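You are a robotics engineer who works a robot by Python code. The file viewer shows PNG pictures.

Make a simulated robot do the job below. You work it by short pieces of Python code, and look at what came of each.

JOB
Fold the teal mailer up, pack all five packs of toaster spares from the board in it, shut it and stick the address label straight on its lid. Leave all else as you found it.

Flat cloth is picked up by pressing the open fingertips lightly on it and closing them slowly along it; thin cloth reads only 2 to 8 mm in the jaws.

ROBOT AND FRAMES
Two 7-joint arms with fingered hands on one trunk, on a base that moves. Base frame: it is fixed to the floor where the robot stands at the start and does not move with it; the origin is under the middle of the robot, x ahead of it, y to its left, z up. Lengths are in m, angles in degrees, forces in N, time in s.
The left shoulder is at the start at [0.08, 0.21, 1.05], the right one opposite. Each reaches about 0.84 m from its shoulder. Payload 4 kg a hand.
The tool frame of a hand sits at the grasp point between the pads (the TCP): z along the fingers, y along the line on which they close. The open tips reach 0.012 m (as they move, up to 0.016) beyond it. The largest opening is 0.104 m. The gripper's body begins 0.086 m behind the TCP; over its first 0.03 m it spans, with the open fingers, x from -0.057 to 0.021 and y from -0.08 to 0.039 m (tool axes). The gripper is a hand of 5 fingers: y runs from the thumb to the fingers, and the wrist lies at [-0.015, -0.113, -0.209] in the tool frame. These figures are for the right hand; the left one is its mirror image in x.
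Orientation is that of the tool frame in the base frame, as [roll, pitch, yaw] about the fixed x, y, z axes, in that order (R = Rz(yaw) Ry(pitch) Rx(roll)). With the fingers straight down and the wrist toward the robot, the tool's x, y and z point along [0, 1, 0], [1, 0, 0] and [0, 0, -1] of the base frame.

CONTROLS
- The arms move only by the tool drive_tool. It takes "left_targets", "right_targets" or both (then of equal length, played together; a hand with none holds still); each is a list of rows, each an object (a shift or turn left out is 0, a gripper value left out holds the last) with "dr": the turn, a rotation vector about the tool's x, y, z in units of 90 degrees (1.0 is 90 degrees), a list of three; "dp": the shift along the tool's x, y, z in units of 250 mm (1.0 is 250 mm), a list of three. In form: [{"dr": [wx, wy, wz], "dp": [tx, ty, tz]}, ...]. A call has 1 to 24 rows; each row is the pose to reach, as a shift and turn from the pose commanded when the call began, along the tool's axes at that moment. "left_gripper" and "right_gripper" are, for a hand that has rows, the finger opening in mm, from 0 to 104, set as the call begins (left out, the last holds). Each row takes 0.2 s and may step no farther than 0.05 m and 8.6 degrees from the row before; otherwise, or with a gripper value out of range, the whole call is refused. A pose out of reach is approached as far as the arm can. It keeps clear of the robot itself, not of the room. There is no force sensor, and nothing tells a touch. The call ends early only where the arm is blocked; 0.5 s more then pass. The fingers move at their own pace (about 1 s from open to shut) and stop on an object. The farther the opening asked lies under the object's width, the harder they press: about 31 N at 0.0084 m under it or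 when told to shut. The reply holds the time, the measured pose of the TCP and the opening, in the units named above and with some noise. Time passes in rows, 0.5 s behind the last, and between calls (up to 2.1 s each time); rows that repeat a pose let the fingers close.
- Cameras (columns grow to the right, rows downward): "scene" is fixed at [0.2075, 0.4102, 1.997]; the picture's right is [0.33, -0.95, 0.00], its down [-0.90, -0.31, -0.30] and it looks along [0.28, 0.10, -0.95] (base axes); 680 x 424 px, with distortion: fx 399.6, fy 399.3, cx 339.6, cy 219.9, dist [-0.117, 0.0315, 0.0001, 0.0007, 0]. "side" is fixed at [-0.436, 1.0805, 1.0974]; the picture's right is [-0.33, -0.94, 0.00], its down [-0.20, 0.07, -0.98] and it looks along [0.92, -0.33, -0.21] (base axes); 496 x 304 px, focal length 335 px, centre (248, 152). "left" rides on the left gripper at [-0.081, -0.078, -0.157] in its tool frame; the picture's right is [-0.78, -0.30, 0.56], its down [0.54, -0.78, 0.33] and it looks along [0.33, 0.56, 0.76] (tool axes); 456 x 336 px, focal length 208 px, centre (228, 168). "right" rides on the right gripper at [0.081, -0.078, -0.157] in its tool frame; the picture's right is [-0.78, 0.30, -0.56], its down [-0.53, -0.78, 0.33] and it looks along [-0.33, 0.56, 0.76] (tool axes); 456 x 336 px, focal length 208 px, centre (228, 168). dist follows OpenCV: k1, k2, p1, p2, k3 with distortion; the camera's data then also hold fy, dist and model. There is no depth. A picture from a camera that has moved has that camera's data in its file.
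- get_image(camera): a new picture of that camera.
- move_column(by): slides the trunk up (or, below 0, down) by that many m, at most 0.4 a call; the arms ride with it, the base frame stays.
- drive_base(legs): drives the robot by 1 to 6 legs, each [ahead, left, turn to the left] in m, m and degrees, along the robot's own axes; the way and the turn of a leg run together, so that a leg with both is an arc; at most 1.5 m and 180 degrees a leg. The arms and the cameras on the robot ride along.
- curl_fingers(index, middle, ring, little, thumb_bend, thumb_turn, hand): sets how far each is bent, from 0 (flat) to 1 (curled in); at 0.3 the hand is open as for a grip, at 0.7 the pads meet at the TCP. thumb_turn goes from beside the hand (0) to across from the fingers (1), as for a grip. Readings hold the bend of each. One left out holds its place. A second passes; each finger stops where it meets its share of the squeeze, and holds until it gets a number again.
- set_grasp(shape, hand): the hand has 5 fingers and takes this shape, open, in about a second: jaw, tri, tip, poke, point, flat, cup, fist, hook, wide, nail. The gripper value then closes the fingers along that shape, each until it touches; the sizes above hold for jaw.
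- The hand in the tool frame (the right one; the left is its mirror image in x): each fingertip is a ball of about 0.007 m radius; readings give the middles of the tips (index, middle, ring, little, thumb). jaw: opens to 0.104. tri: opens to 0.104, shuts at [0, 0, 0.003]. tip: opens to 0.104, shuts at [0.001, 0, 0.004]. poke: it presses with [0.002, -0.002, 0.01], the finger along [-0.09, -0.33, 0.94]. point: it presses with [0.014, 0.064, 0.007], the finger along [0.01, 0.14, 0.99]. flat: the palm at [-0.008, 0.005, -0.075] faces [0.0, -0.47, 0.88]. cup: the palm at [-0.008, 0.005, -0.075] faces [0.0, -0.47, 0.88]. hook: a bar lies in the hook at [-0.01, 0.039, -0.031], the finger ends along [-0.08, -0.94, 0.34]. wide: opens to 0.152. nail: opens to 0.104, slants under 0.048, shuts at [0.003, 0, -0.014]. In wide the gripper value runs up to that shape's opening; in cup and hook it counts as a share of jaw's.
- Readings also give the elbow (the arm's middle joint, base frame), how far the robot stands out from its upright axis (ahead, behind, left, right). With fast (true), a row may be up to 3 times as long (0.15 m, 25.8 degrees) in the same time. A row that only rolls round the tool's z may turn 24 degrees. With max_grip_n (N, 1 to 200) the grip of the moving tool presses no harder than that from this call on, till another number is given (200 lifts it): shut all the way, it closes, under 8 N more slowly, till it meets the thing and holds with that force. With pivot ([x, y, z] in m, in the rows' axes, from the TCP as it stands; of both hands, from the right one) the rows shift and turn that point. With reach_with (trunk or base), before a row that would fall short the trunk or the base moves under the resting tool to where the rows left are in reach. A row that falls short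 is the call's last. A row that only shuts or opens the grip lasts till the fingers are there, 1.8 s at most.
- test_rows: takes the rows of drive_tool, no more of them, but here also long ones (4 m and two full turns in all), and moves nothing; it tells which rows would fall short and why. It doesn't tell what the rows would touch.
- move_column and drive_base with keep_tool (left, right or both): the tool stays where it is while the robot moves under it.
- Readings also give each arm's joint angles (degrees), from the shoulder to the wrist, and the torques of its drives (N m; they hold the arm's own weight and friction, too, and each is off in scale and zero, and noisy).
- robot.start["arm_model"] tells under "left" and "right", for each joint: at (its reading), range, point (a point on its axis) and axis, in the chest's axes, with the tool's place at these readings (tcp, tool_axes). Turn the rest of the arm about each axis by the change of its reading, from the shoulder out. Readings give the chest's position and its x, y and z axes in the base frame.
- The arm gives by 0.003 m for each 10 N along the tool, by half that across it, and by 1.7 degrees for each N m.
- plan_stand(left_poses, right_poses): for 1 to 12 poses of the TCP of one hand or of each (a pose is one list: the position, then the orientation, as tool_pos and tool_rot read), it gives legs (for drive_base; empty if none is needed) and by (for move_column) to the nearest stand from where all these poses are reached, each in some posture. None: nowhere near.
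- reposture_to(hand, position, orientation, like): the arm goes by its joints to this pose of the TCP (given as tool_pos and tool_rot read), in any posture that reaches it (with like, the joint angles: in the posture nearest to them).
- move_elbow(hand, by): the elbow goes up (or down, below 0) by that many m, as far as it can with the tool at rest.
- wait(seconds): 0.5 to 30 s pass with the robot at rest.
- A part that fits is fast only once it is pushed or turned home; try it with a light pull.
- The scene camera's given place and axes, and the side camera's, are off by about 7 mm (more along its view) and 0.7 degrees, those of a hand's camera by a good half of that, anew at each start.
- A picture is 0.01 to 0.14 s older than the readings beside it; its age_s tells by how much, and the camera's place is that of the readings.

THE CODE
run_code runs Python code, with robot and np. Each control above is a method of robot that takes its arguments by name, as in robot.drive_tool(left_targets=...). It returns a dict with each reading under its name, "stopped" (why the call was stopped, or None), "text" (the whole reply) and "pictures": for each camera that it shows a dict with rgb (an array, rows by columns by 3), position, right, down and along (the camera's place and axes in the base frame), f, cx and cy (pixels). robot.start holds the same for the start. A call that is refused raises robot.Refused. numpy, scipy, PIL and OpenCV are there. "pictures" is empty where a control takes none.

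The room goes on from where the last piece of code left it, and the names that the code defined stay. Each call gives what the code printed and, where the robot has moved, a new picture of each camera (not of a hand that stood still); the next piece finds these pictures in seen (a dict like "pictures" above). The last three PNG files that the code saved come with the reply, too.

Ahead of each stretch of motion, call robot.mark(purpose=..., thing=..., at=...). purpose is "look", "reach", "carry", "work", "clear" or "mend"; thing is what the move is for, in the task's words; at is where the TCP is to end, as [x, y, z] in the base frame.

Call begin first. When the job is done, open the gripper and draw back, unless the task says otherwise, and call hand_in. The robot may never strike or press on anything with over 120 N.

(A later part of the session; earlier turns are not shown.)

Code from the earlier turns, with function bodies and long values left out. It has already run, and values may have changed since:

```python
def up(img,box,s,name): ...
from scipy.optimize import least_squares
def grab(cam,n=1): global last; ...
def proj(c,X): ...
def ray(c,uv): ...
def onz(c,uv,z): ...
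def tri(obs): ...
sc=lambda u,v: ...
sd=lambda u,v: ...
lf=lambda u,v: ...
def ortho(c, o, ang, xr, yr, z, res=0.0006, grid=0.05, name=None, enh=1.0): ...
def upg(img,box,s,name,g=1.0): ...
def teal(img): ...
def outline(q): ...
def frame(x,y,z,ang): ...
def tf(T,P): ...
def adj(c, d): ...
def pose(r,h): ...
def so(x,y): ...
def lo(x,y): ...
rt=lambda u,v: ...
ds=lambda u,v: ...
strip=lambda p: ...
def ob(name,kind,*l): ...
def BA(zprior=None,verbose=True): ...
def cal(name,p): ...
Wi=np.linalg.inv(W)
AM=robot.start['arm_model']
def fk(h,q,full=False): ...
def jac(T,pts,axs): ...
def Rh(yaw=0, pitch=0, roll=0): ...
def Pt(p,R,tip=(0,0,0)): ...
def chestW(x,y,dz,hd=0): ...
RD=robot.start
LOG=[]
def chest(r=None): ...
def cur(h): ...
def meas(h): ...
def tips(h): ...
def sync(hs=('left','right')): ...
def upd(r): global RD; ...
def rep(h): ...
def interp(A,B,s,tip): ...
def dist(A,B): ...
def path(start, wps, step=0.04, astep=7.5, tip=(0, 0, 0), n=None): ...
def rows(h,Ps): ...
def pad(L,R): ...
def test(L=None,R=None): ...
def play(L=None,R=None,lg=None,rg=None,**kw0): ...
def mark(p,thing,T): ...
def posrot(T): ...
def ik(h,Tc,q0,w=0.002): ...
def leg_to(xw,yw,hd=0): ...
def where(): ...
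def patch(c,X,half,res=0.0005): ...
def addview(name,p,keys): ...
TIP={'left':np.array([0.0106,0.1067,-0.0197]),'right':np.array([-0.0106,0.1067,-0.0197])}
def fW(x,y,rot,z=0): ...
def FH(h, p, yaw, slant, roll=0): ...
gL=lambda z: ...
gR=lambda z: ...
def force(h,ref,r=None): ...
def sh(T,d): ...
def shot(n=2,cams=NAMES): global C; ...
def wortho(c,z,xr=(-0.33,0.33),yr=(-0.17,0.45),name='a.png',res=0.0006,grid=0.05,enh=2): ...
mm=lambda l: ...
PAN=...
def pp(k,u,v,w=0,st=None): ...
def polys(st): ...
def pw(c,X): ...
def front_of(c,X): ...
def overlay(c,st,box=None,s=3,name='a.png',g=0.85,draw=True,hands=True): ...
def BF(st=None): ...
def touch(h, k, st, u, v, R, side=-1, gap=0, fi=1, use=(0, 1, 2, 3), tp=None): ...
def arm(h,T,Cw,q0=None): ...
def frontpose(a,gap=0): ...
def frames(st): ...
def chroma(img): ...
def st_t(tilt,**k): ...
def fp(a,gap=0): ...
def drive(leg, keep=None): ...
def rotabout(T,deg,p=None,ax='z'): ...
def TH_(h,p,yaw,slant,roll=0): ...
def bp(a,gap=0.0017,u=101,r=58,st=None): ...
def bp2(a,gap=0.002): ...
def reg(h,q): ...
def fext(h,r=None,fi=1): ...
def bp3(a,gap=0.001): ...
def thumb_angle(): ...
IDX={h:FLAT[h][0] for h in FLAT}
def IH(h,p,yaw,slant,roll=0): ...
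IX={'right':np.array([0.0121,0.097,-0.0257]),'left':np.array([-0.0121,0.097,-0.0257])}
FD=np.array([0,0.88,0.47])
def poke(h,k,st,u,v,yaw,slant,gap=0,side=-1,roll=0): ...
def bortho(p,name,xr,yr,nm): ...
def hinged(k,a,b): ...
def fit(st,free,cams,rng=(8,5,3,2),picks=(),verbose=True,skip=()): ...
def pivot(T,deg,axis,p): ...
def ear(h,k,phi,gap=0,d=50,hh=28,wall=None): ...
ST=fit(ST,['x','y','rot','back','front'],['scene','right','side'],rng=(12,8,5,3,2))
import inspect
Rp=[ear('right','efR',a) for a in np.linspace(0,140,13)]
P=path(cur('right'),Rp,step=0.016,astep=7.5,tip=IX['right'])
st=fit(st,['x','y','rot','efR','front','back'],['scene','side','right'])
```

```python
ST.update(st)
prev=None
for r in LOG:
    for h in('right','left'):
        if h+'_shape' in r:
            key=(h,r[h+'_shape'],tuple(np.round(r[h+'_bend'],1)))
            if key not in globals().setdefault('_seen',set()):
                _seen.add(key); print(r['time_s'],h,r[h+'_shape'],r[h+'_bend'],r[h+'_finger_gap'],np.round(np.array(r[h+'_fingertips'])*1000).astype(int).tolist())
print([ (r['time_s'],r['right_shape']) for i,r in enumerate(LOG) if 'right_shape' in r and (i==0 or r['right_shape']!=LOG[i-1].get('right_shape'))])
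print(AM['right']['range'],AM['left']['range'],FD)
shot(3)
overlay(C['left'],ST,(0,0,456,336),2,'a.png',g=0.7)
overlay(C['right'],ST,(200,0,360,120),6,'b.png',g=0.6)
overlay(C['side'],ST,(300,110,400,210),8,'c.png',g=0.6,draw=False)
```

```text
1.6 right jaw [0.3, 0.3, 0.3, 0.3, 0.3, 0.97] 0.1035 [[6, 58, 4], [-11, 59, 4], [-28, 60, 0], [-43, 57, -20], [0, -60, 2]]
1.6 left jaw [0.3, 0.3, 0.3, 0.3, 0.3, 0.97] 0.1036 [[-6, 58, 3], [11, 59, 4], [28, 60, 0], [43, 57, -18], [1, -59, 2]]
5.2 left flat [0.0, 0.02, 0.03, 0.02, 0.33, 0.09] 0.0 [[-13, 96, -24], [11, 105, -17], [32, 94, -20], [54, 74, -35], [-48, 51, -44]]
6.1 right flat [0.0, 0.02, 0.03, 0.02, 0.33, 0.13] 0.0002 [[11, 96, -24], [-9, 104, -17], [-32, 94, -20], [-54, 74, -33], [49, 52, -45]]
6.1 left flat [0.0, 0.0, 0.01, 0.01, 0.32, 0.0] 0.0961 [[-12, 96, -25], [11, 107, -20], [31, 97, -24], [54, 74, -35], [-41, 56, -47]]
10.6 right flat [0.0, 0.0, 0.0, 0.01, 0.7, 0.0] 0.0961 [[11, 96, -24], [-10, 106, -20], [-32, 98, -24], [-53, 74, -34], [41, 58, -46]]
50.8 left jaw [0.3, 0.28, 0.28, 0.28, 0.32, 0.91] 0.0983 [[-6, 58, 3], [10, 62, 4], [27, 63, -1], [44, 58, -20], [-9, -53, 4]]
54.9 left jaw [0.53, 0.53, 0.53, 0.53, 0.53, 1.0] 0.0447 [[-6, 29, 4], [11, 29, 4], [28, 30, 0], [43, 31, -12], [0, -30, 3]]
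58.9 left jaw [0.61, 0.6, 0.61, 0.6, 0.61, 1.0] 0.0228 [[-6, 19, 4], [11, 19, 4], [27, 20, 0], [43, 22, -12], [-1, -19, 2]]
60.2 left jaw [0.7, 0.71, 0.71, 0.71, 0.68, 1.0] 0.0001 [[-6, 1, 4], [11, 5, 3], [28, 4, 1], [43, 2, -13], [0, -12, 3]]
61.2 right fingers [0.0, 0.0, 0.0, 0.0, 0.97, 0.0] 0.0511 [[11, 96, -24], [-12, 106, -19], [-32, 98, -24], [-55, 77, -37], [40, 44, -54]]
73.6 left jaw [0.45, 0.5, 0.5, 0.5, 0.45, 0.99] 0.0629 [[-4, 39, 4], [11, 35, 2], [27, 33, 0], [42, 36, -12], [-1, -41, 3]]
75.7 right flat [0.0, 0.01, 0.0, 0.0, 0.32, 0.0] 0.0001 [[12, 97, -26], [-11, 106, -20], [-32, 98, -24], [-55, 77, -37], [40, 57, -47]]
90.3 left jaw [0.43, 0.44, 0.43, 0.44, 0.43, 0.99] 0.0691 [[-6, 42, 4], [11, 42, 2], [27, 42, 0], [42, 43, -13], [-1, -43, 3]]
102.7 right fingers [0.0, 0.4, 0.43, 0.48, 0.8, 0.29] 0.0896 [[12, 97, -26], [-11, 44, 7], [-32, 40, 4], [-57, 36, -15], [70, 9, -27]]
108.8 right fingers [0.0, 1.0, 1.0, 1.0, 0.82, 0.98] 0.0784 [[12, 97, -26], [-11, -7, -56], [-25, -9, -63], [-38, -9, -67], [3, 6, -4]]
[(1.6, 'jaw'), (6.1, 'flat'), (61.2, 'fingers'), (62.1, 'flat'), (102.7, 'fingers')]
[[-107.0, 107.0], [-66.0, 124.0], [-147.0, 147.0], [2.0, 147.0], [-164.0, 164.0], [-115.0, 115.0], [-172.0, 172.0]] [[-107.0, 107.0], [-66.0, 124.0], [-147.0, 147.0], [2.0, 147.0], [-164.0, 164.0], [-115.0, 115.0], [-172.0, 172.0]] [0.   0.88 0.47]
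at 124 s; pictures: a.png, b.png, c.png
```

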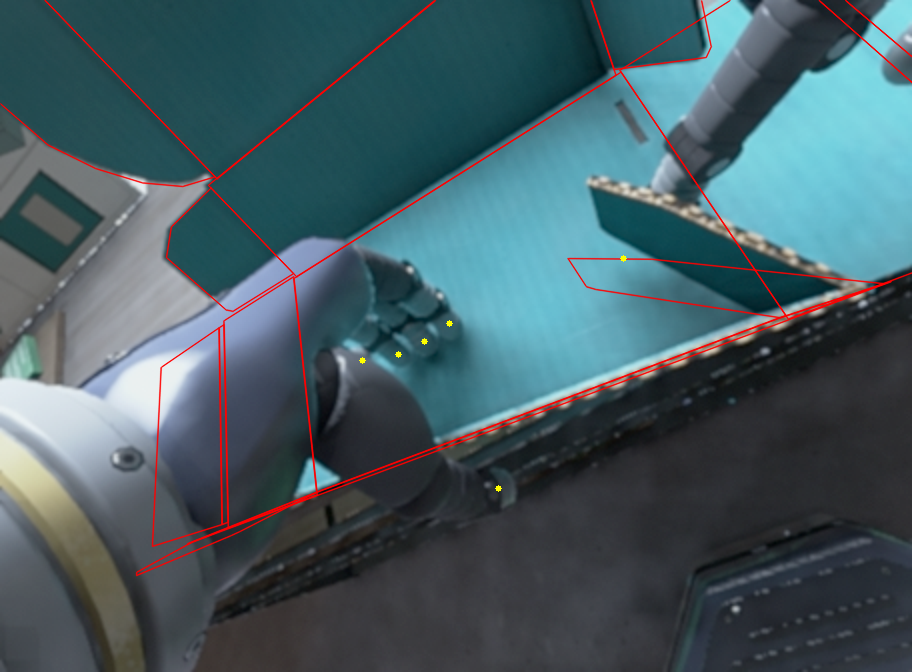

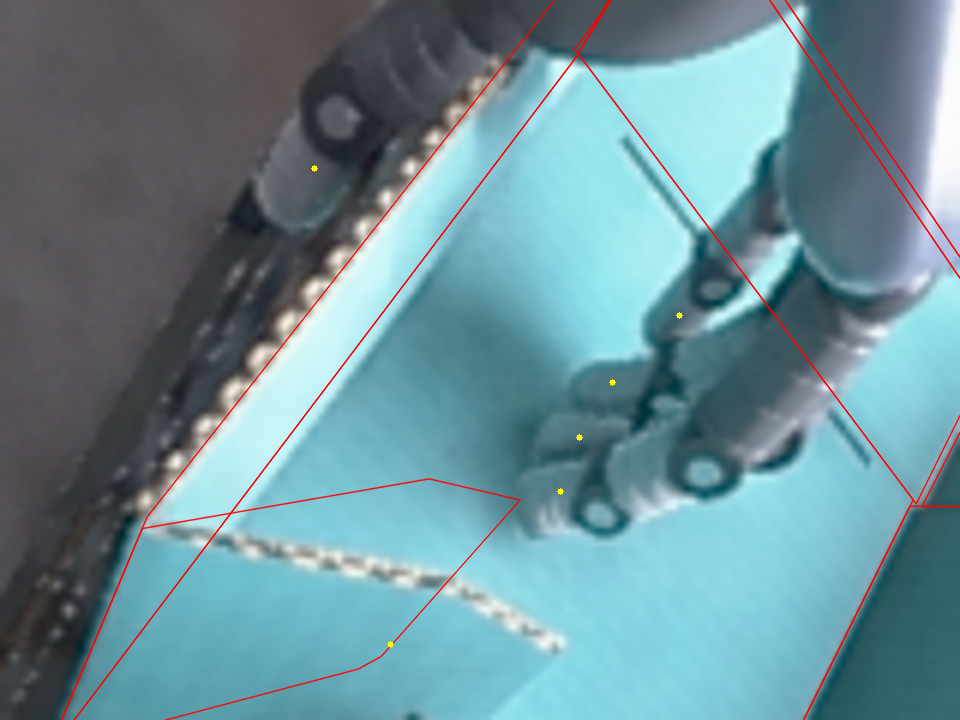

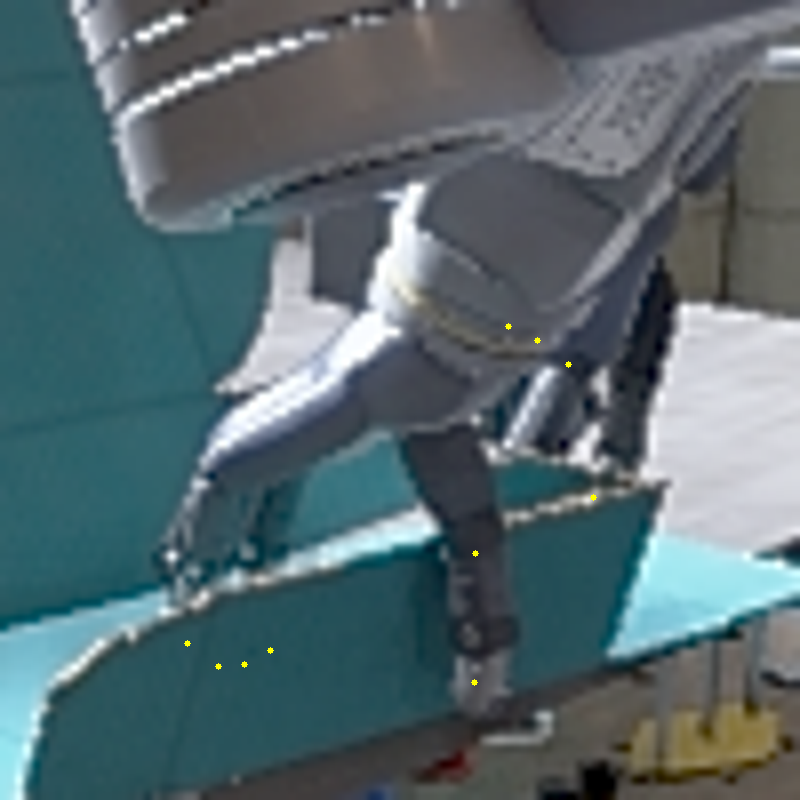

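```python
print(last['text'])
upd({k:v for k,v in last.items() if k not in('pictures',)})
rep('right'); rep('left'); print(fext('right',fi=0),fext('left'))
st=fit({**ST,'efR':123},['x','y','rot','efR','front','back','ebR'],['scene','side','right'])
st2=fit(st,['x','y','rot','efR','front','back'],['left'],rng=(4,3,2))
overlay(C['left'],st,(0,0,456,336),2,'a.png',g=0.7)
overlay(C['right'],st,(100,0,420,240),3,'b.png',g=0.8)
overlay(C['scene'],st,(280,220,440,330),6,'c.png',g=0.8)
```

```text
taken
right t 122.2 tcp [131.4  16.8  41.7] err [-0.6  2.3 -1.3] [ 0.2 -0.1  0.2] gap 0.0875 bend [0.0, 1.0, 1.0, 1.0, 0.82, 0.98]
   q [30.0, 56.2, -71.0, 84.6, 66.4, -88.7, -42.9] tau [-0.4, 7.49, 3.74, 5.64, 0.44, 0.2, -0.09] elbow [ 0.39 -0.17  0.2 ]
   tips [[22.5, 7.8, 41.9], [120.9, 27.6, 96.9], [121.5, 42.0, 104.2], [121.0, 54.9, 108.2], [124.2, 14.0, 43.4]]
left t 122.2 tcp [-65.6   0.1  22.2] err [1.2 2.9 9. ] [1.7 0.3 0.2] gap 0.0697 bend [0.43, 0.43, 0.43, 0.43, 0.43, 0.99]
   q [42.4, 73.0, -107.7, 108.8, 38.6, -69.3, 81.3] tau [1.04, 6.85, -0.46, -1.74, 0.39, -0.44, 0.15] elbow [-0.38 -0.16  0.29]
   tips [[-59.4, 41.7, 13.6], [-76.6, 41.3, 12.4], [-92.4, 41.8, 15.1], [-107.8, 44.6, 26.5], [-64.8, -42.9, 24.8]]
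[ 1.1  2.5 -0.5] [ 1.5 -4.2 15.8]
fit 556 med 0.58 {'x': (-49.3, 0.1), 'y': (63.0, 0.2), 'rot': (-7.5, 0.0), 'efR': (123.7, 0.4), 'front': (76.7, 0.2), 'back': (59.1, 0.1), 'ebR': (76.1, 1.3)}
fit 30 med 0.37 {'x': (-51.8, 1.9), 'y': (67.6, 2.2), 'rot': (-7.0, 0.8), 'efR': (124.2, 2.5), 'front': (74.0, 1.3), 'back': (57.1, 1.1)}
at 124 s; pictures: a.png, b.png, c.png
```

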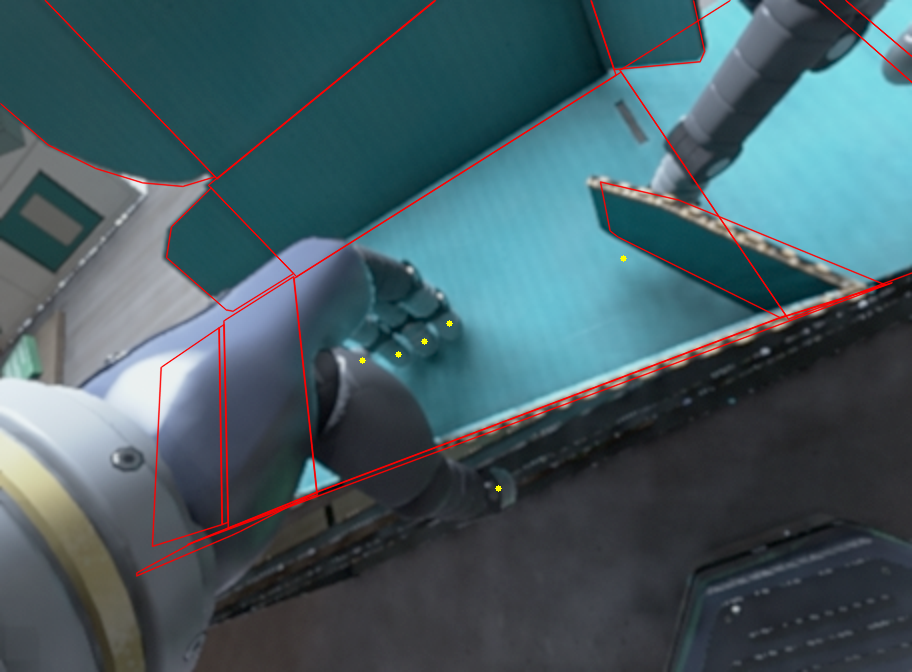

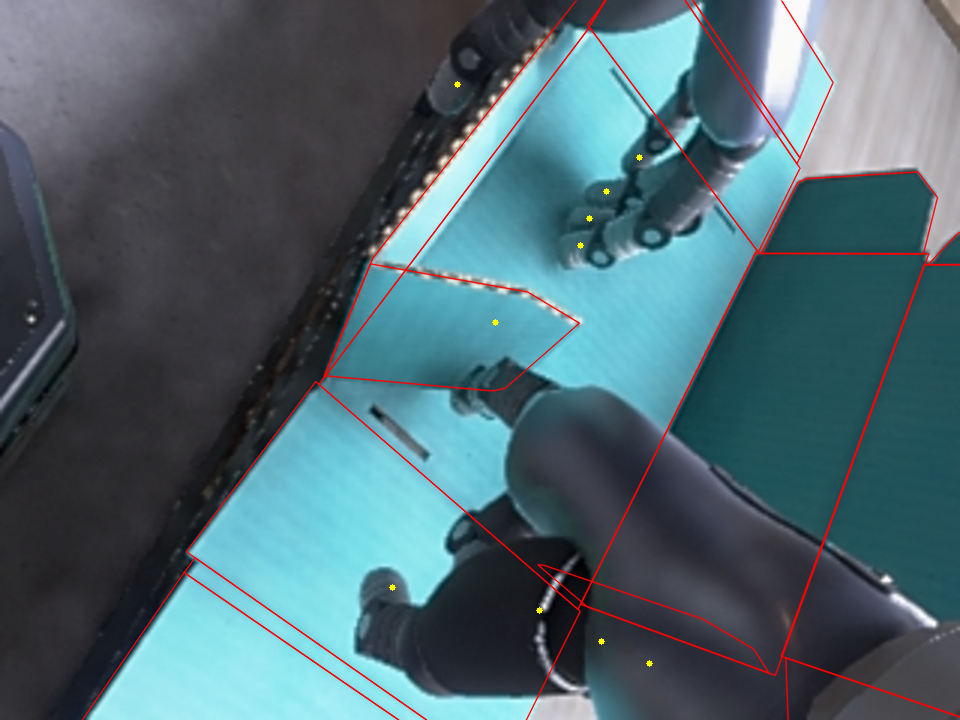

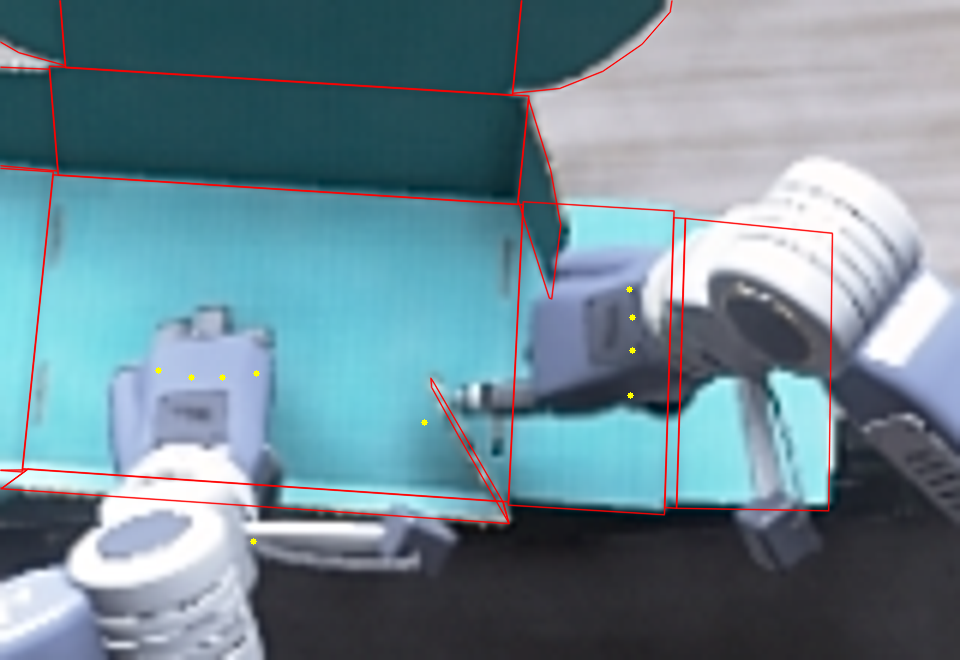

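```python
ST.update(st)
SG={'right':1,'left':-1}
def JT(h,gap,fi=0):   # jaw fingertip in the tool frame; fi 0..2 fingers, 4 thumb
    x=[0.006,-0.011,-0.028,-0.043,0][fi]*SG[h]; y=gap/2000+0.007
    return np.array([x,-y if fi==4 else y,[0.004,0.004,0,-0.014,0.003][fi]])
def side_state(h,beta,alpha,st=None):
    S='R' if h=='right' else 'L'
    a1=min(90,alpha*0.55 if alpha<150 else 82.5+(alpha-150)*0.25)
    return {**(st or ST),'o'+S:beta,'s'+S:a1,'i'+S:alpha-a1}
def roll_tip(h,beta,alpha,rho,v,off=0.0095,st=None):
    S='R' if h=='right' else 'L'
    F=frames(side_state(h,beta,alpha,st))['i'+S]
    return tf(F,[SG[h]*(207.5+rho)/1000,v/1000,-off])[0]
def JH(h,p,yaw,pitch,gap,fi=0,roll=0): return Pt(p,Rh(ST['rot']+SG[h]*yaw,pitch,roll),JT(h,gap,fi))
back=[ear('right','efR',a,0.003) for a in (122,104,86,70)]
out1=sh(ear('right','efR',55,0.008),[0.03,-0.035,0.012])
def raise_path(h,y0=40,p0=58,gap=104,rho=44):
    P=[]
    for b in np.linspace(0,88,12):
        P.append(JH(h,roll_tip(h,b,0,rho,np.interp(b,[0,35,88],[-58,-56,-30]),np.interp(b,[0,25],[0.014,0.0095])),np.interp(b,[0,20,88],[y0,y0+5,90]),np.interp(b,[0,88],[p0,54]),gap))
    return P
for y0,p0 in((40,58),(48,55),(32,55)):
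    Rr=raise_path('right',y0,p0)
    under=sh(Rr[0],[0,0,-0.014]); pre=sh(under,[0.025,-0.05,0.0])
    print(y0,p0,'tips y under',np.round(tf(under,[JT('right',104,i) for i in range(5)])*1000).tolist())
    test(None,back+[out1,pre,under]+Rr[::2]+[Rr[-1]])
    Cw=Wi@chest(RD)
    for T in (pre,under,Rr[5],Rr[-1]): arm('right',T,Cw,RD['right_joint angles'])
```

```text
40 58 tips y under [[192.0, -27.0, -28.0], [207.0, -18.0, -28.0], [223.0, -12.0, -26.0], [242.0, -14.0, -18.0], [232.0, -78.0, -127.0]]
every row is in reach
right fingertips at the last pose, as now bent (base frame): [[0.401, 0.399, 0.921], [0.436, 0.316, 0.87], [0.452, 0.314, 0.871], [0.467, 0.315, 0.873], [0.41, 0.361, 0.849]]
right [  52.  -17.    5.   73.   96.  -93. -124.] 0.0 elbow [ 0.16 -0.43  0.09] wrist [ 0.38 -0.3  -0.06]
right [  59.  -15.  -11.   71.   97.  -84. -124.] 0.0 elbow [ 0.17 -0.42  0.09] wrist [ 0.36 -0.25 -0.06]
right [ 60.  -7. -21.  88.  90. -91. -99.] 0.0 elbow [ 0.2  -0.41  0.08] wrist [ 0.39 -0.18  0.05]
right [ 51.  29. -56.  71. 115. -83. -92.] 0.0 elbow [ 0.36 -0.3   0.1 ] wrist [0.36 0.   0.11]
48 55 tips y under [[192.0, -27.0, -28.0], [205.0, -16.0, -28.0], [220.0, -8.0, -25.0], [239.0, -7.0, -17.0], [241.0, -76.0, -124.0]]
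every row is in reach
right fingertips at the last pose, as now bent (base frame): [[0.401, 0.399, 0.921], [0.436, 0.316, 0.87], [0.452, 0.314, 0.871], [0.467, 0.315, 0.873], [0.41, 0.361, 0.849]]
right [  56.  -12.    2.   72.   88.  -99. -119.] 0.0 elbow [ 0.18 -0.42  0.08] wrist [ 0.41 -0.27 -0.05]
right [  61.  -10.  -14.   71.   90.  -88. -119.] 0.0 elbow [ 0.19 -0.41  0.08] wrist [ 0.39 -0.22 -0.05]
right [ 64.  -2. -27.  85.  90. -94. -96.] 0.0 elbow [ 0.23 -0.39  0.07] wrist [ 0.41 -0.15  0.06]
right [ 51.  29. -56.  71. 115. -83. -92.] 0.0 elbow [ 0.36 -0.3   0.1 ] wrist [0.36 0.   0.11]
32 55 tips y under [[192.0, -27.0, -28.0], [208.0, -20.0, -28.0], [225.0, -16.0, -25.0], [243.0, -20.0, -17.0], [226.0, -87.0, -124.0]]
every row is in reach
right fingertips at the last pose, as now bent (base frame): [[0.401, 0.399, 0.921], [0.436, 0.316, 0.87], [0.452, 0.314, 0.871], [0.467, 0.315, 0.873], [0.41, 0.361, 0.849]]
right [  51.  -25.    4.   80.   98.  -84. -125.] 0.0 elbow [ 0.13 -0.46  0.11] wrist [ 0.35 -0.32 -0.05]
right [  57.  -23.  -10.   79.   98.  -76. -126.] 0.0 elbow [ 0.13 -0.45  0.1 ] wrist [ 0.32 -0.27 -0.05]
right [ 57. -13. -16.  94.  88. -87. -99.] 0.0 elbow [ 0.18 -0.42  0.08] wrist [ 0.38 -0.2   0.06]
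right [ 51.  29. -56.  71. 115. -83. -92.] 0.0 elbow [ 0.36 -0.3   0.1 ] wrist [0.36 0.   0.11]
at 124 s; pictures: scene, side
```

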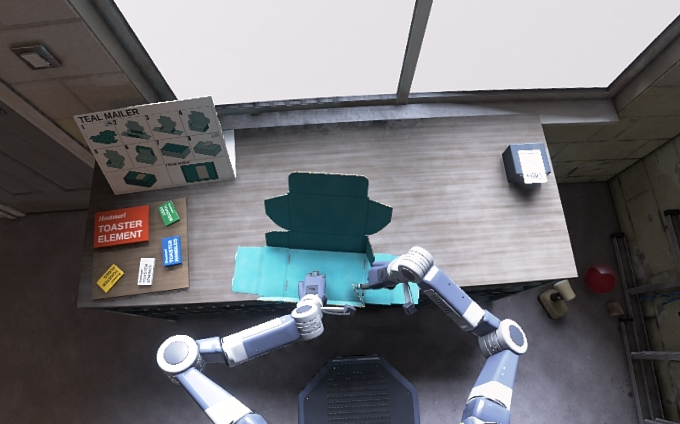

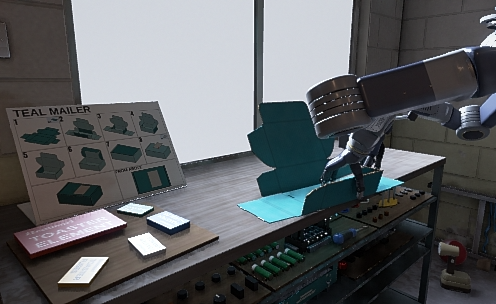

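```python
def on_tool_x(c,uv,h,x):
    Ti=np.linalg.inv(meas(h)); o=tf(Ti,tf(Wi,c['position']))[0]; d=(Ti[:3,:3]@Wi[:3,:3]@ray(c,np.array(uv,float))[0])
    return o+d*(x-o[0])/d[0]
for nm,px,x in (('tip',(560,495),-0.006),('DIP',(600,512),-0.013),('PIP',(703,472),-0.015),('MCP',(865,285),-0.018),('thIP',(338,118),-0.009),('thtip',(300,185),0),('thMCP',(520,-5),0)):
    print(nm,np.round(on_tool_x(C['right'],(200+px[0]/6,px[1]/6),'left',x)*1000))
for nm,px in (('thumb tip',(480,680)),('th IP',(470,635)),('th MCP',(470,520)),('th root',(440,430)),('palm root',(400,350)),('ring c',(480,320)),('MCP',(235,465)),('PIP',(170,555)),('back top',(300,350)),('wrist',(270,110))):
    print(nm,np.round(on_tool_x(C['side'],(300+px[0]/8,110+px[1]/8),'left',0.0 if nm[:2]=='th' else 0.03)*1000))
```

```text
tip [-6. 43.  4.]
DIP [-13.  47.  -6.]
PIP [-15.  47. -31.]
MCP [-18.  26. -74.]
thIP [ -9. -48. -14.]
thtip [  0. -42.   8.]
thMCP [  0. -40. -46.]
thumb tip [  0. -46.   1.]
th IP [  0. -43. -15.]
th MCP [ -0. -46. -56.]
th root [  0. -38. -86.]
palm root [  30.  -44. -121.]
ring c [  30.  -73. -132.]
MCP [ 30.  25. -77.]
PIP [ 30.  57. -41.]
back top [  30.   -5. -119.]
wrist [  30.   -2. -202.]
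at 124 s; pictures: none, as the robot has not moved
```

```python
MCP=np.array([[9,23,-68],[-11,26,-66],[-29,22,-68],[-46,15,-72]])/1000.
LEN=np.array([[46,26,12],[50,29,12],[47,27,12],[38,22,11]])/1000.
def jaw_tips(h,gap): return np.array([JT(h,gap,i) for i in range(5)])
_hm={}
def hand_model(h,tp):
    key=(h,np.round(tp,3).tobytes())
    if key in _hm: return _hm[key]
    s=SG[h]; tp=np.array(tp)*[s,1,1]; S=[]; N=[]
    def seg(a,b,r0,r1,n,nm):
        for t in np.linspace(0,1,n): S.append(np.r_[np.array(a)*(1-t)+np.array(b)*t,r0*(1-t)+r1*t]); N.append(nm)
    for i in range(4):
        def ch(x):
            an=np.radians(28)+np.cumsum([x[0],x[1],0.7*x[1]]); return MCP[i,1:]+np.cumsum(LEN[i][:,None]*np.c_[np.cos(an),np.sin(an)],0)
        o=least_squares(lambda x:ch(x)[2]-tp[i,1:],[0.5,0.7],bounds=([-.2,0],[1.8,2.0])); J=ch(o.x); f=np.cumsum(LEN[i])/LEN[i].sum()
        P=[MCP[i]]+[np.r_[MCP[i,0]+(tp[i,0]-MCP[i,0])*f[k],J[k]] for k in range(2)]+[tp[i]]
        e=tp[i]-P[2]; e/=np.linalg.norm(e); nm='imrl'[i]
        seg(P[0],P[1],.011,.009,6,nm+'1'); seg(P[1],P[2],.009,.008,4,nm+'2'); seg(P[2],tp[i]+e*.003,.008,.007,3,nm+'3')
    root=np.array([0.003,-.030,-.095]); d=tp[4]-root; L=np.linalg.norm(d); out=np.cross([1,0,0],d/L); b=np.sqrt(max(0.104**2-L**2,0))*.35
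    m=root+d*.45+out*(b+.004); ip=root+d*.84+out*(b*.5+.004)
    seg(root,m,.017,.012,6,'t1'); seg(m,ip,.011,.009,5,'t2'); seg(ip,tp[4]+d/L*.003,.009,.007,3,'t3')
    for x in(.006,-.012,-.028,-.043): seg([x,.018,-.074],[x*.7-.004,-.04,-.112],.014,.017,6,'palm')
    seg([-.015,-.055,-.125],[-.015,-.085,-.165],.033,.036,3,'flange'); seg([-.015,-.1,-.19],[-.015,-.113,-.209],.045,.05,2,'wrist')
    seg([.015,-.085,-.17],[.085,-.083,-.168],.008,.008,6,'brk'); seg([.085,-.083,-.168],[.081,-.078,-.16],.022,.02,2,'cam')
    S=np.array(S); S[:,0]*=s; _hm[key]=(S,np.array(N)); return _hm[key]
def poly_d(L,poly):
    a=poly; b=np.roll(poly,-1,0); e=b-a; q=L[:,None,:2]-a[None]; t=np.clip((q*e).sum(2)/(e*e).sum(1),0,1)
    d=np.linalg.norm(q-t[...,None]*e,axis=2).min(1); cr=e[None,:,0]*q[...,1]-e[None,:,1]*q[...,0]
    ins=(cr>=0).all(1)|(cr<=0).all(1); return np.hypot(np.where(ins,0,d),L[:,2])
def clear(h,T,tp,st,other=None,lim=0.008,show=True,tag=''):
    S,N=hand_model(h,tp); X=tf(T,S[:,:3]); r=S[:,3]; res={}
    for k,F in frames(st).items():
        d=poly_d(tf(np.linalg.inv(F),X),PAN[k][2])-r-0.0011; j=d.argmin(); res[k]=(d[j],N[j])
    d=np.hypot(np.maximum(-X[:,1],0),np.maximum(X[:,2],0))-r; j=d.argmin(); res['table']=(d[j],N[j])
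    if other is not None:
        h2,T2,tp2=other; S2,N2=hand_model(h2,tp2); X2=tf(T2,S2[:,:3]); d=np.linalg.norm(X[:,None]-X2[None],axis=2)-r[:,None]-S2[None,:,3]
        i,j=np.unravel_index(d.argmin(),d.shape); res['hand']=(d[i,j]-0.015,N[i]+'/'+N2[j]+'(+15)')
    if show: print(tag,' '.join(f'{k}:{v[0]*1000:.0f}({v[1]})' for k,v in res.items() if v[0]<lim))
    return res
def oth(h): 
    o='left' if h=='right' else 'right'; return (o,meas(o),np.array(RD[o+'_fingertips']))
clear('left',meas('left'),np.array(RD['left_fingertips']),ST,lim=0.03,tag='left now')
IXT={'right':np.array([[12,97,-26],[-11,-7,-56],[-25,-9,-63],[-38,-9,-67],[3,6,-4]])/1000.}
IXT['left']=IXT['right']*[-1,1,1]
def raise_path(h,y0=40,p0=53,gap=104,rho=44,bend=88):
    P=[]; Bs=np.linspace(0,bend,12)
    for b in Bs:
        P.append(JH(h,roll_tip(h,b,0,rho,np.interp(b,[0,35,88],[-62,-58,-30]),np.interp(b,[0,25],[0.014,0.0095])),np.interp(b,[0,20,88],[y0,y0+5,90]),p0,gap))
    return P,Bs
Rr,Bs=raise_path('right'); under=sh(Rr[0],[0,0,-0.014]); pre=sh(under,[0.022,-0.045,0.0])
P=path(cur('right'),[(b,0.02) for b in back]+[(out1,0.03),pre],tip=IX['right'],astep=8)
for i,T in enumerate(P): clear('right',T,IXT['right'],{**ST,'efR':max(78,122-15*(i+1))},oth('right'),tag=str(i))
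print('--')
for T in path(pre,[under],step=0.012): clear('right',T,jaw_tips('right',104),{**ST,'efR':78},oth('right'),lim=0.015)
for T,b in zip(Rr,Bs): clear('right',T,jaw_tips('right',104),side_state('right',b,0,{**ST,'efR':85}),oth('right'),lim=0.012,tag=f'b{b:.0f}')
```

```text
left now base:3(m3) front:1(t1) table:4(m3)
0 efR:-7(i3)
1 efR:-6(i3)
2 efR:-8(i3)
3 efR:6(i3)
4 
5 
6 
7 
8 
9 
10 
11 
12 
13 
14 
15 
--
 iR:14(m2)
 iR:9(m2)
 iR:3(m2)
 iR:-4(m2)
 iR:-10(m1) table:7(r3)
b0 iR:-7(r2) table:7(r3)
b8 iR:-8(m2) table:7(r3)
b16 iR:-9(m2)
b24 iR:-9(m2)
b32 iR:-6(m2)
b40 iR:-1(m2)
b48 iR:1(m2)
b56 iR:1(i3)
b64 iR:0(i3)
b72 iR:-0(i3)
b80 iR:-1(i3)
b88 iR:-1(i3)
at 124 s; pictures: none, as the robot has not moved
```

```python
under=sh(Rr[0],[0,0,-0.028]); pre=sh(under,[0.022,-0.045,0.004])
P=path(cur('right'),[(b,0.02) for b in back]+[(out1,0.03),pre],tip=IX['right'],astep=8)
mark('reach','right side flap of the mailer',pre)
ok=play(None,P)
rep('right')
if ok:
    upd(robot.set_grasp(shape='jaw',hand='right'))
rep('right'); print(fext('right'),fext('left'))
shot(1)
st=fit({**ST,'efR':78},['x','y','rot','efR','front','back','ebR'],['scene','side','right'])
overlay(C['left'],st,(0,0,456,336),2,'a.png',g=0.7)
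overlay(C['right'],st,(0,0,456,336),2,'b.png',g=0.8)
overlay(C['scene'],st,(220,150,520,360),3,'c.png',g=0.8)
```

```text
right t 128.8 tcp [ 241.4 -105.2  -83.4] err [ 1.6  0.5 -1. ] [0.2 0.  0.3] gap 0.078 bend [0.0, 1.0, 1.0, 1.0, 0.82, 0.98]
   q [77.0, -18.1, -9.7, 75.9, 81.6, -98.1, -122.3] tau [-1.28, -1.7, 0.11, 7.17, 0.87, -0.64, -0.04] elbow [ 0.14 -0.4   0.09]
   tips [[210.3, -79.5, 7.2], [276.7, -140.4, -55.4], [292.5, -138.4, -53.1], [305.2, -134.3, -50.9], [238.4, -106.3, -76.2]]
right t 129.7 tcp [ 241.1 -105.2  -83.4] err [ 1.3  0.6 -1. ] [-0.  -0.1  0.3] gap 0.095 bend [0.32, 0.34, 0.34, 0.4, 0.35, 0.97]
   q [76.9, -18.1, -9.7, 76.1, 81.5, -98.0, -122.2] tau [-0.59, -1.1, 0.13, 6.99, 1.05, -0.76, -0.12] elbow [ 0.14 -0.4   0.09]
   tips [[216.1, -78.6, -41.8], [229.8, -69.4, -42.8], [245.4, -61.1, -40.3], [267.6, -66.5, -34.8], [257.3, -130.9, -128.6]]
[-0.2  1.5 -0.7] [ 1.9 -3.1 15.1]
fit 538 med 0.62 {'x': (-50.9, 0.3), 'y': (62.6, 0.3), 'rot': (-7.6, 0.1), 'efR': (77.6, 1.4), 'front': (80.2, 0.6), 'back': (58.4, 0.1), 'ebR': (73.7, 1.1)}
at 130 s; pictures: scene, right, side, a.png, b.png, c.png
```

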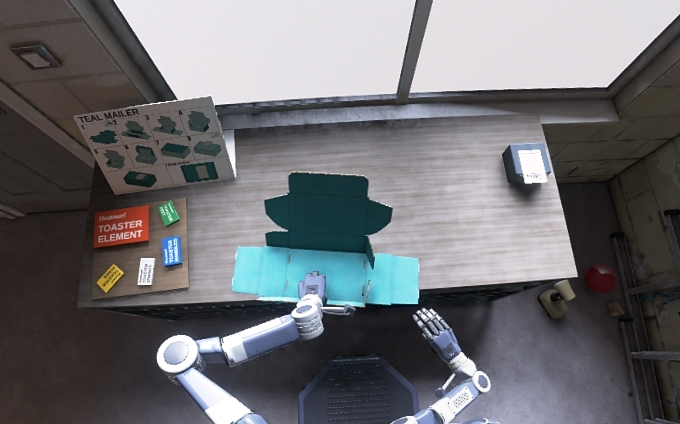

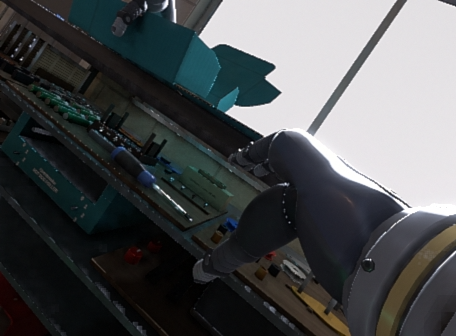

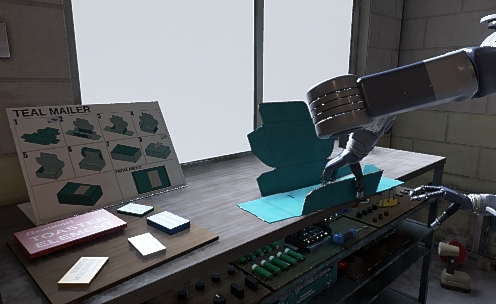

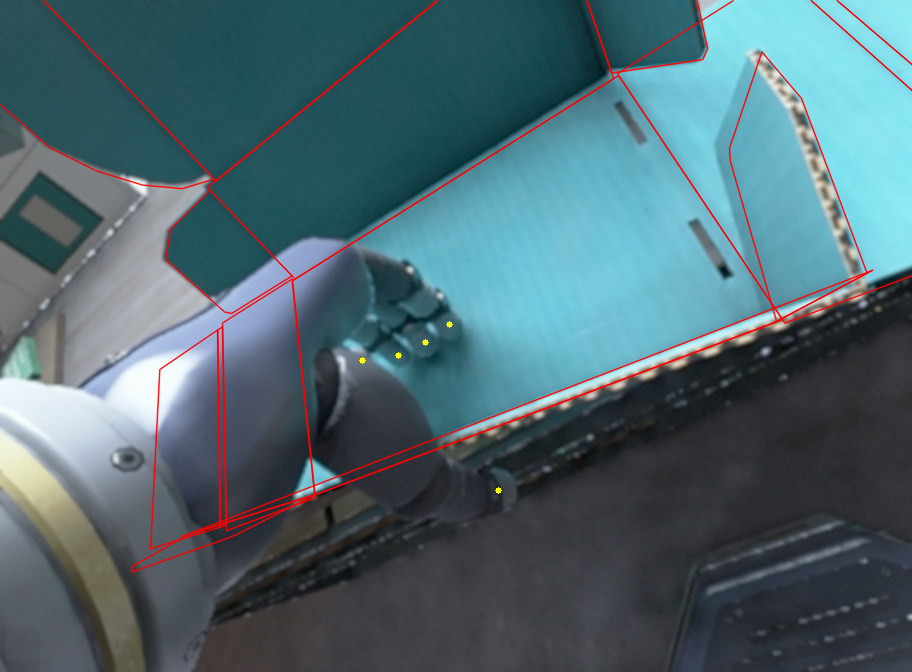

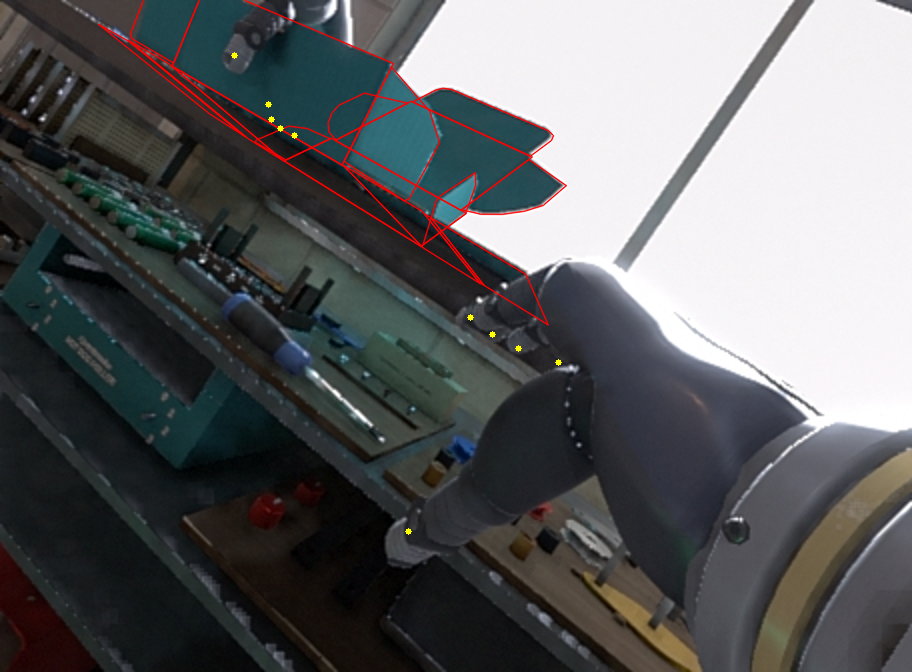

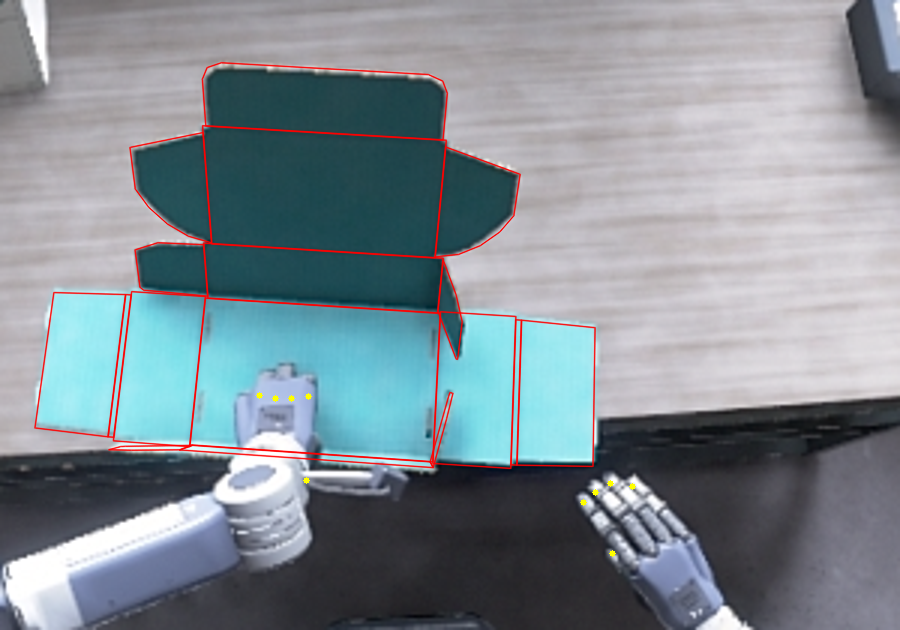

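```python
ST.update(efR=77,ebR=74,back=58.4,front=77.5,x=-50.2,y=62.9,rot=-7.55)
Rr,Bs=raise_path('right'); under=sh(Rr[0],[0,0,-0.026])
P=path(cur('right'),[(under,0.018)]+[(T,0.02) for T in Rr],tip=JT('right',104),astep=7)
print(len(P))
mark('work','right side wall of the mailer: raise it',P[-1])
ok=play(None,P)
rep('right'); print(fext('right'),fext('left'))
shot(1)
st=fit({**side_state('right',86,2),'efR':88,'ebR':88},['x','y','rot','oR','sR','front','back'],['scene','side','right'])
overlay(C['left'],st,(0,0,456,336),2,'a.png',g=0.7)
overlay(C['right'],st,(0,0,456,336),2,'b.png',g=0.8)
overlay(C['side'],st,(210,60,440,240),4,'c.png',g=0.8)
```

```text
15
right t 133.7 tcp [119.8  17.3  82.9] err [-1.   1.3 -0.8] [ 0.1 -0.1  0.5] gap 0.1027 bend [0.31, 0.31, 0.3, 0.31, 0.3, 0.97]
   q [44.2, 26.1, -43.6, 71.4, 107.4, -87.1, -89.2] tau [-1.19, 5.61, 1.87, 7.95, 1.16, -0.09, -0.14] elbow [ 0.34 -0.3   0.1 ]
   tips [[82.4, 15.7, 125.1], [82.9, 32.8, 127.4], [86.9, 49.8, 128.9], [106.5, 62.1, 139.0], [155.2, 13.3, 33.9]]
[ 3.5  0.5 -1.2] [ 1.4 -3.2 15.8]
fit 520 med 0.56 {'x': (-52.1, 0.2), 'y': (62.7, 0.2), 'rot': (-7.7, 0.1), 'oR': (87.2, 0.5), 'sR': (-0.6, 1.9), 'front': (76.6, 0.4), 'back': (59.1, 0.1)}
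at 134 s; pictures: scene, right, side, a.png, b.png, c.png
```

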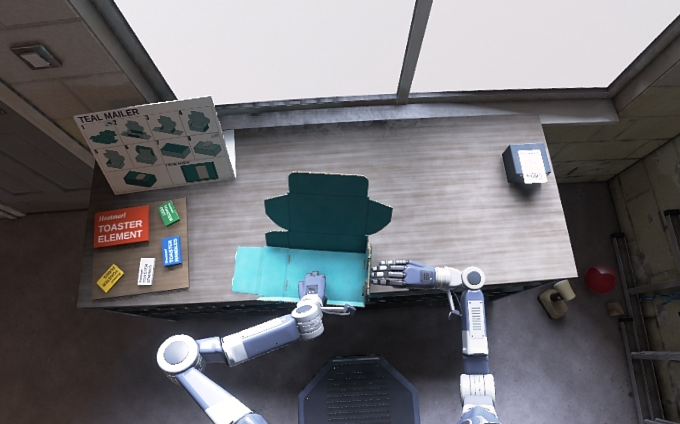

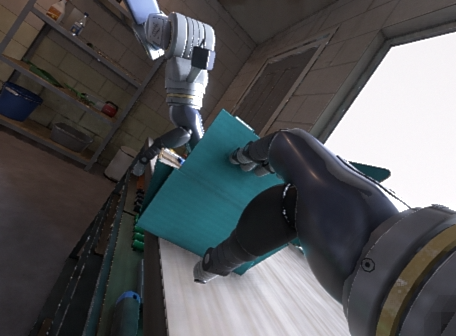

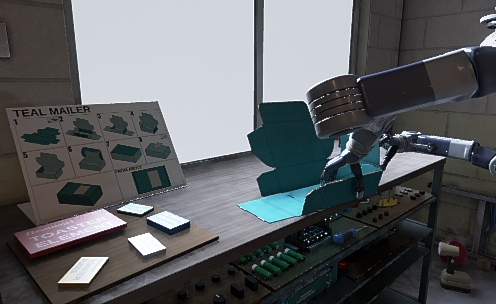

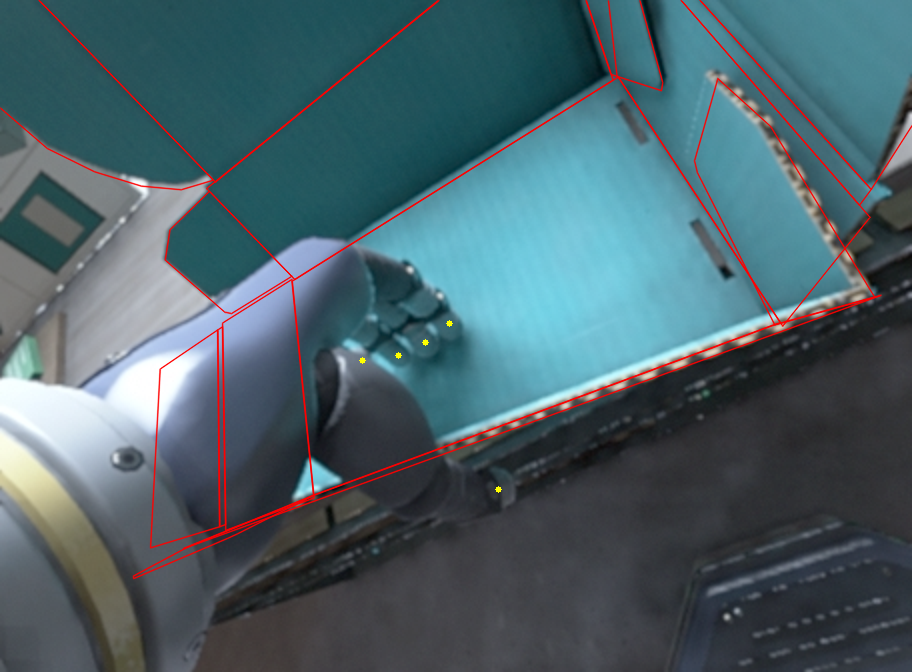

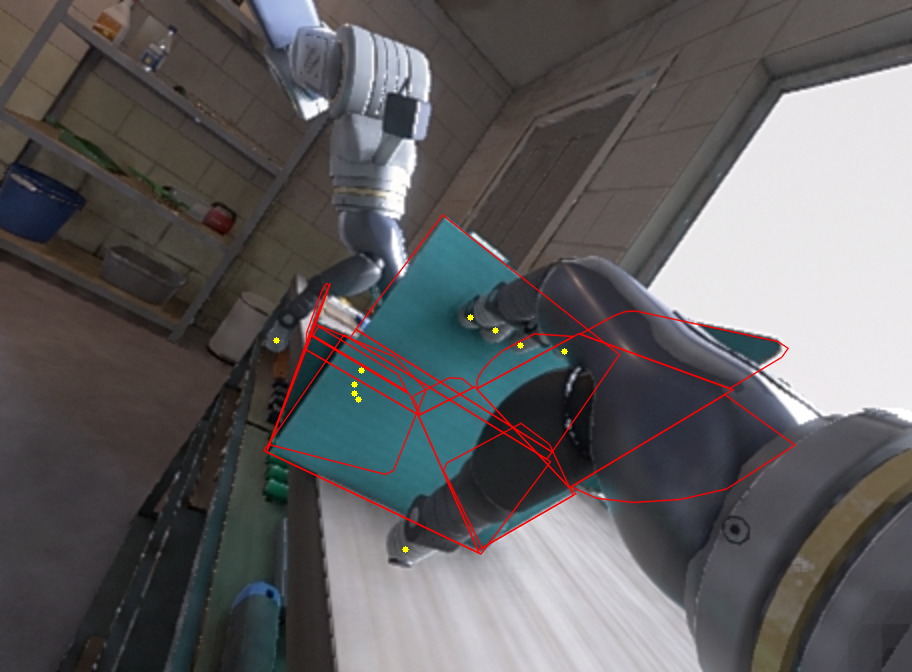

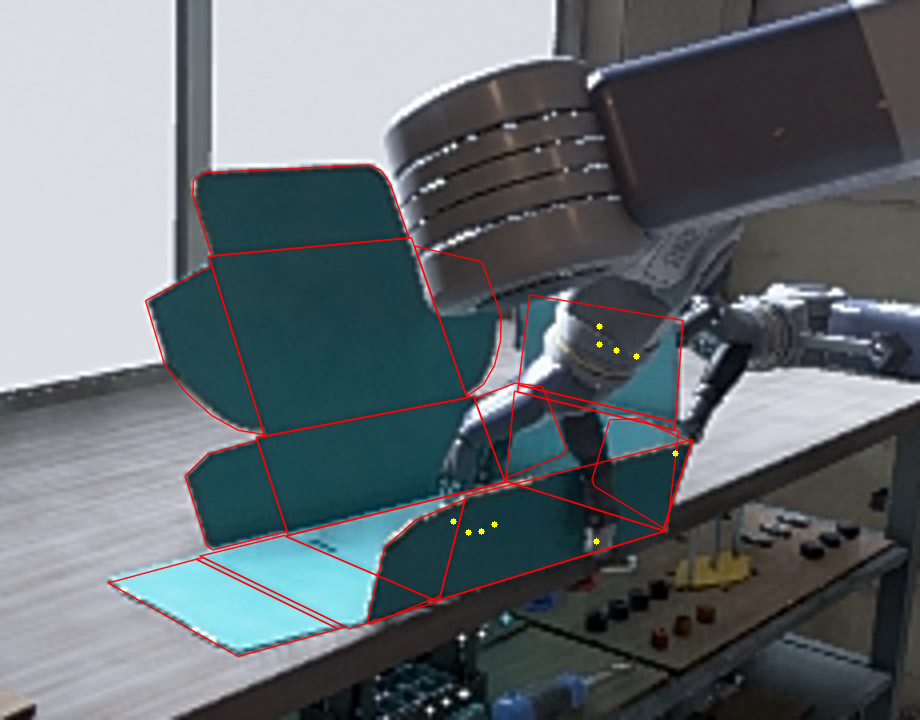

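```python
ST.update(st); ST.update(sR=0,iR=0,x=-51.5)
def wall_at(T,tp,h='left',k='front',ref=0.0):
    for a in np.arange(70,100,0.25):
        r=clear(h,T,tp,{**ST,k:a},show=False)[k]
        if r[0]>=ref: return a,r[1]
r0=clear('left',meas('left'),np.array(RD['left_fingertips']),ST,show=False)['front']; print(r0)
def left_close(gap,dp):
    T=cur('left'); p=tf(T,JT('left',70,1))[0]; ax=BF()[:3,0]
    T2=pivot(T,dp,ax,p); return Pt(p,T2[:3,:3],JT('left',gap,1))
err=meas('left')[:3,3]-cur('left')[:3,3]; Rerr=meas('left')[:3,:3]@cur('left')[:3,:3].T
def asmeas(T):
    M=T.copy(); M[:3,:3]=Rerr@T[:3,:3]; M[:3,3]+=err; return M
for gap,dp in((70,0),(56,0),(52,0),(52,-2),(56,-4),(60,-6),(48,0)):
    T=left_close(gap,dp); print(gap,dp,wall_at(asmeas(T),jaw_tips('left',gap),ref=r0[0]-0.0003), np.round(tf(np.linalg.inv(BF())@asmeas(T),JT('left',gap,4))*1000,1))
test([left_close(54,-3)])
overlay(C['left'],ST,(300,0,456,180),5,'a.png',g=0.8,draw=False)
```

```text
(np.float64(0.0004163235450441226), np.str_('t1'))
70 0 (np.float64(77.0), np.str_('t1')) [[   0.2 -105.2   24.6]]
56 0 (np.float64(86.5), np.str_('t1')) [[ -1.6 -91.5  22.7]]
52 0 (np.float64(88.75), np.str_('t1')) [[ -2.1 -87.5  22.1]]
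52 -2 (np.float64(89.5), np.str_('t1')) [[ -2.1 -87.1  24.3]]
56 -4 (np.float64(87.0), np.str_('t1')) [[ -1.6 -90.5  27.3]]
60 -6 (np.float64(85.75), np.str_('t1')) [[ -1.  -93.8  30.6]]
48 0 (np.float64(93.0), np.str_('t3')) [[ -2.6 -83.6  21.6]]
every row is in reach
left fingertips at the last pose, as now bent (base frame): [[0.371, 0.539, 0.761], [0.364, 0.554, 0.76], [0.359, 0.569, 0.763], [0.357, 0.586, 0.774], [0.292, 0.512, 0.779]]
at 134 s; pictures: scene, side, a.png
```

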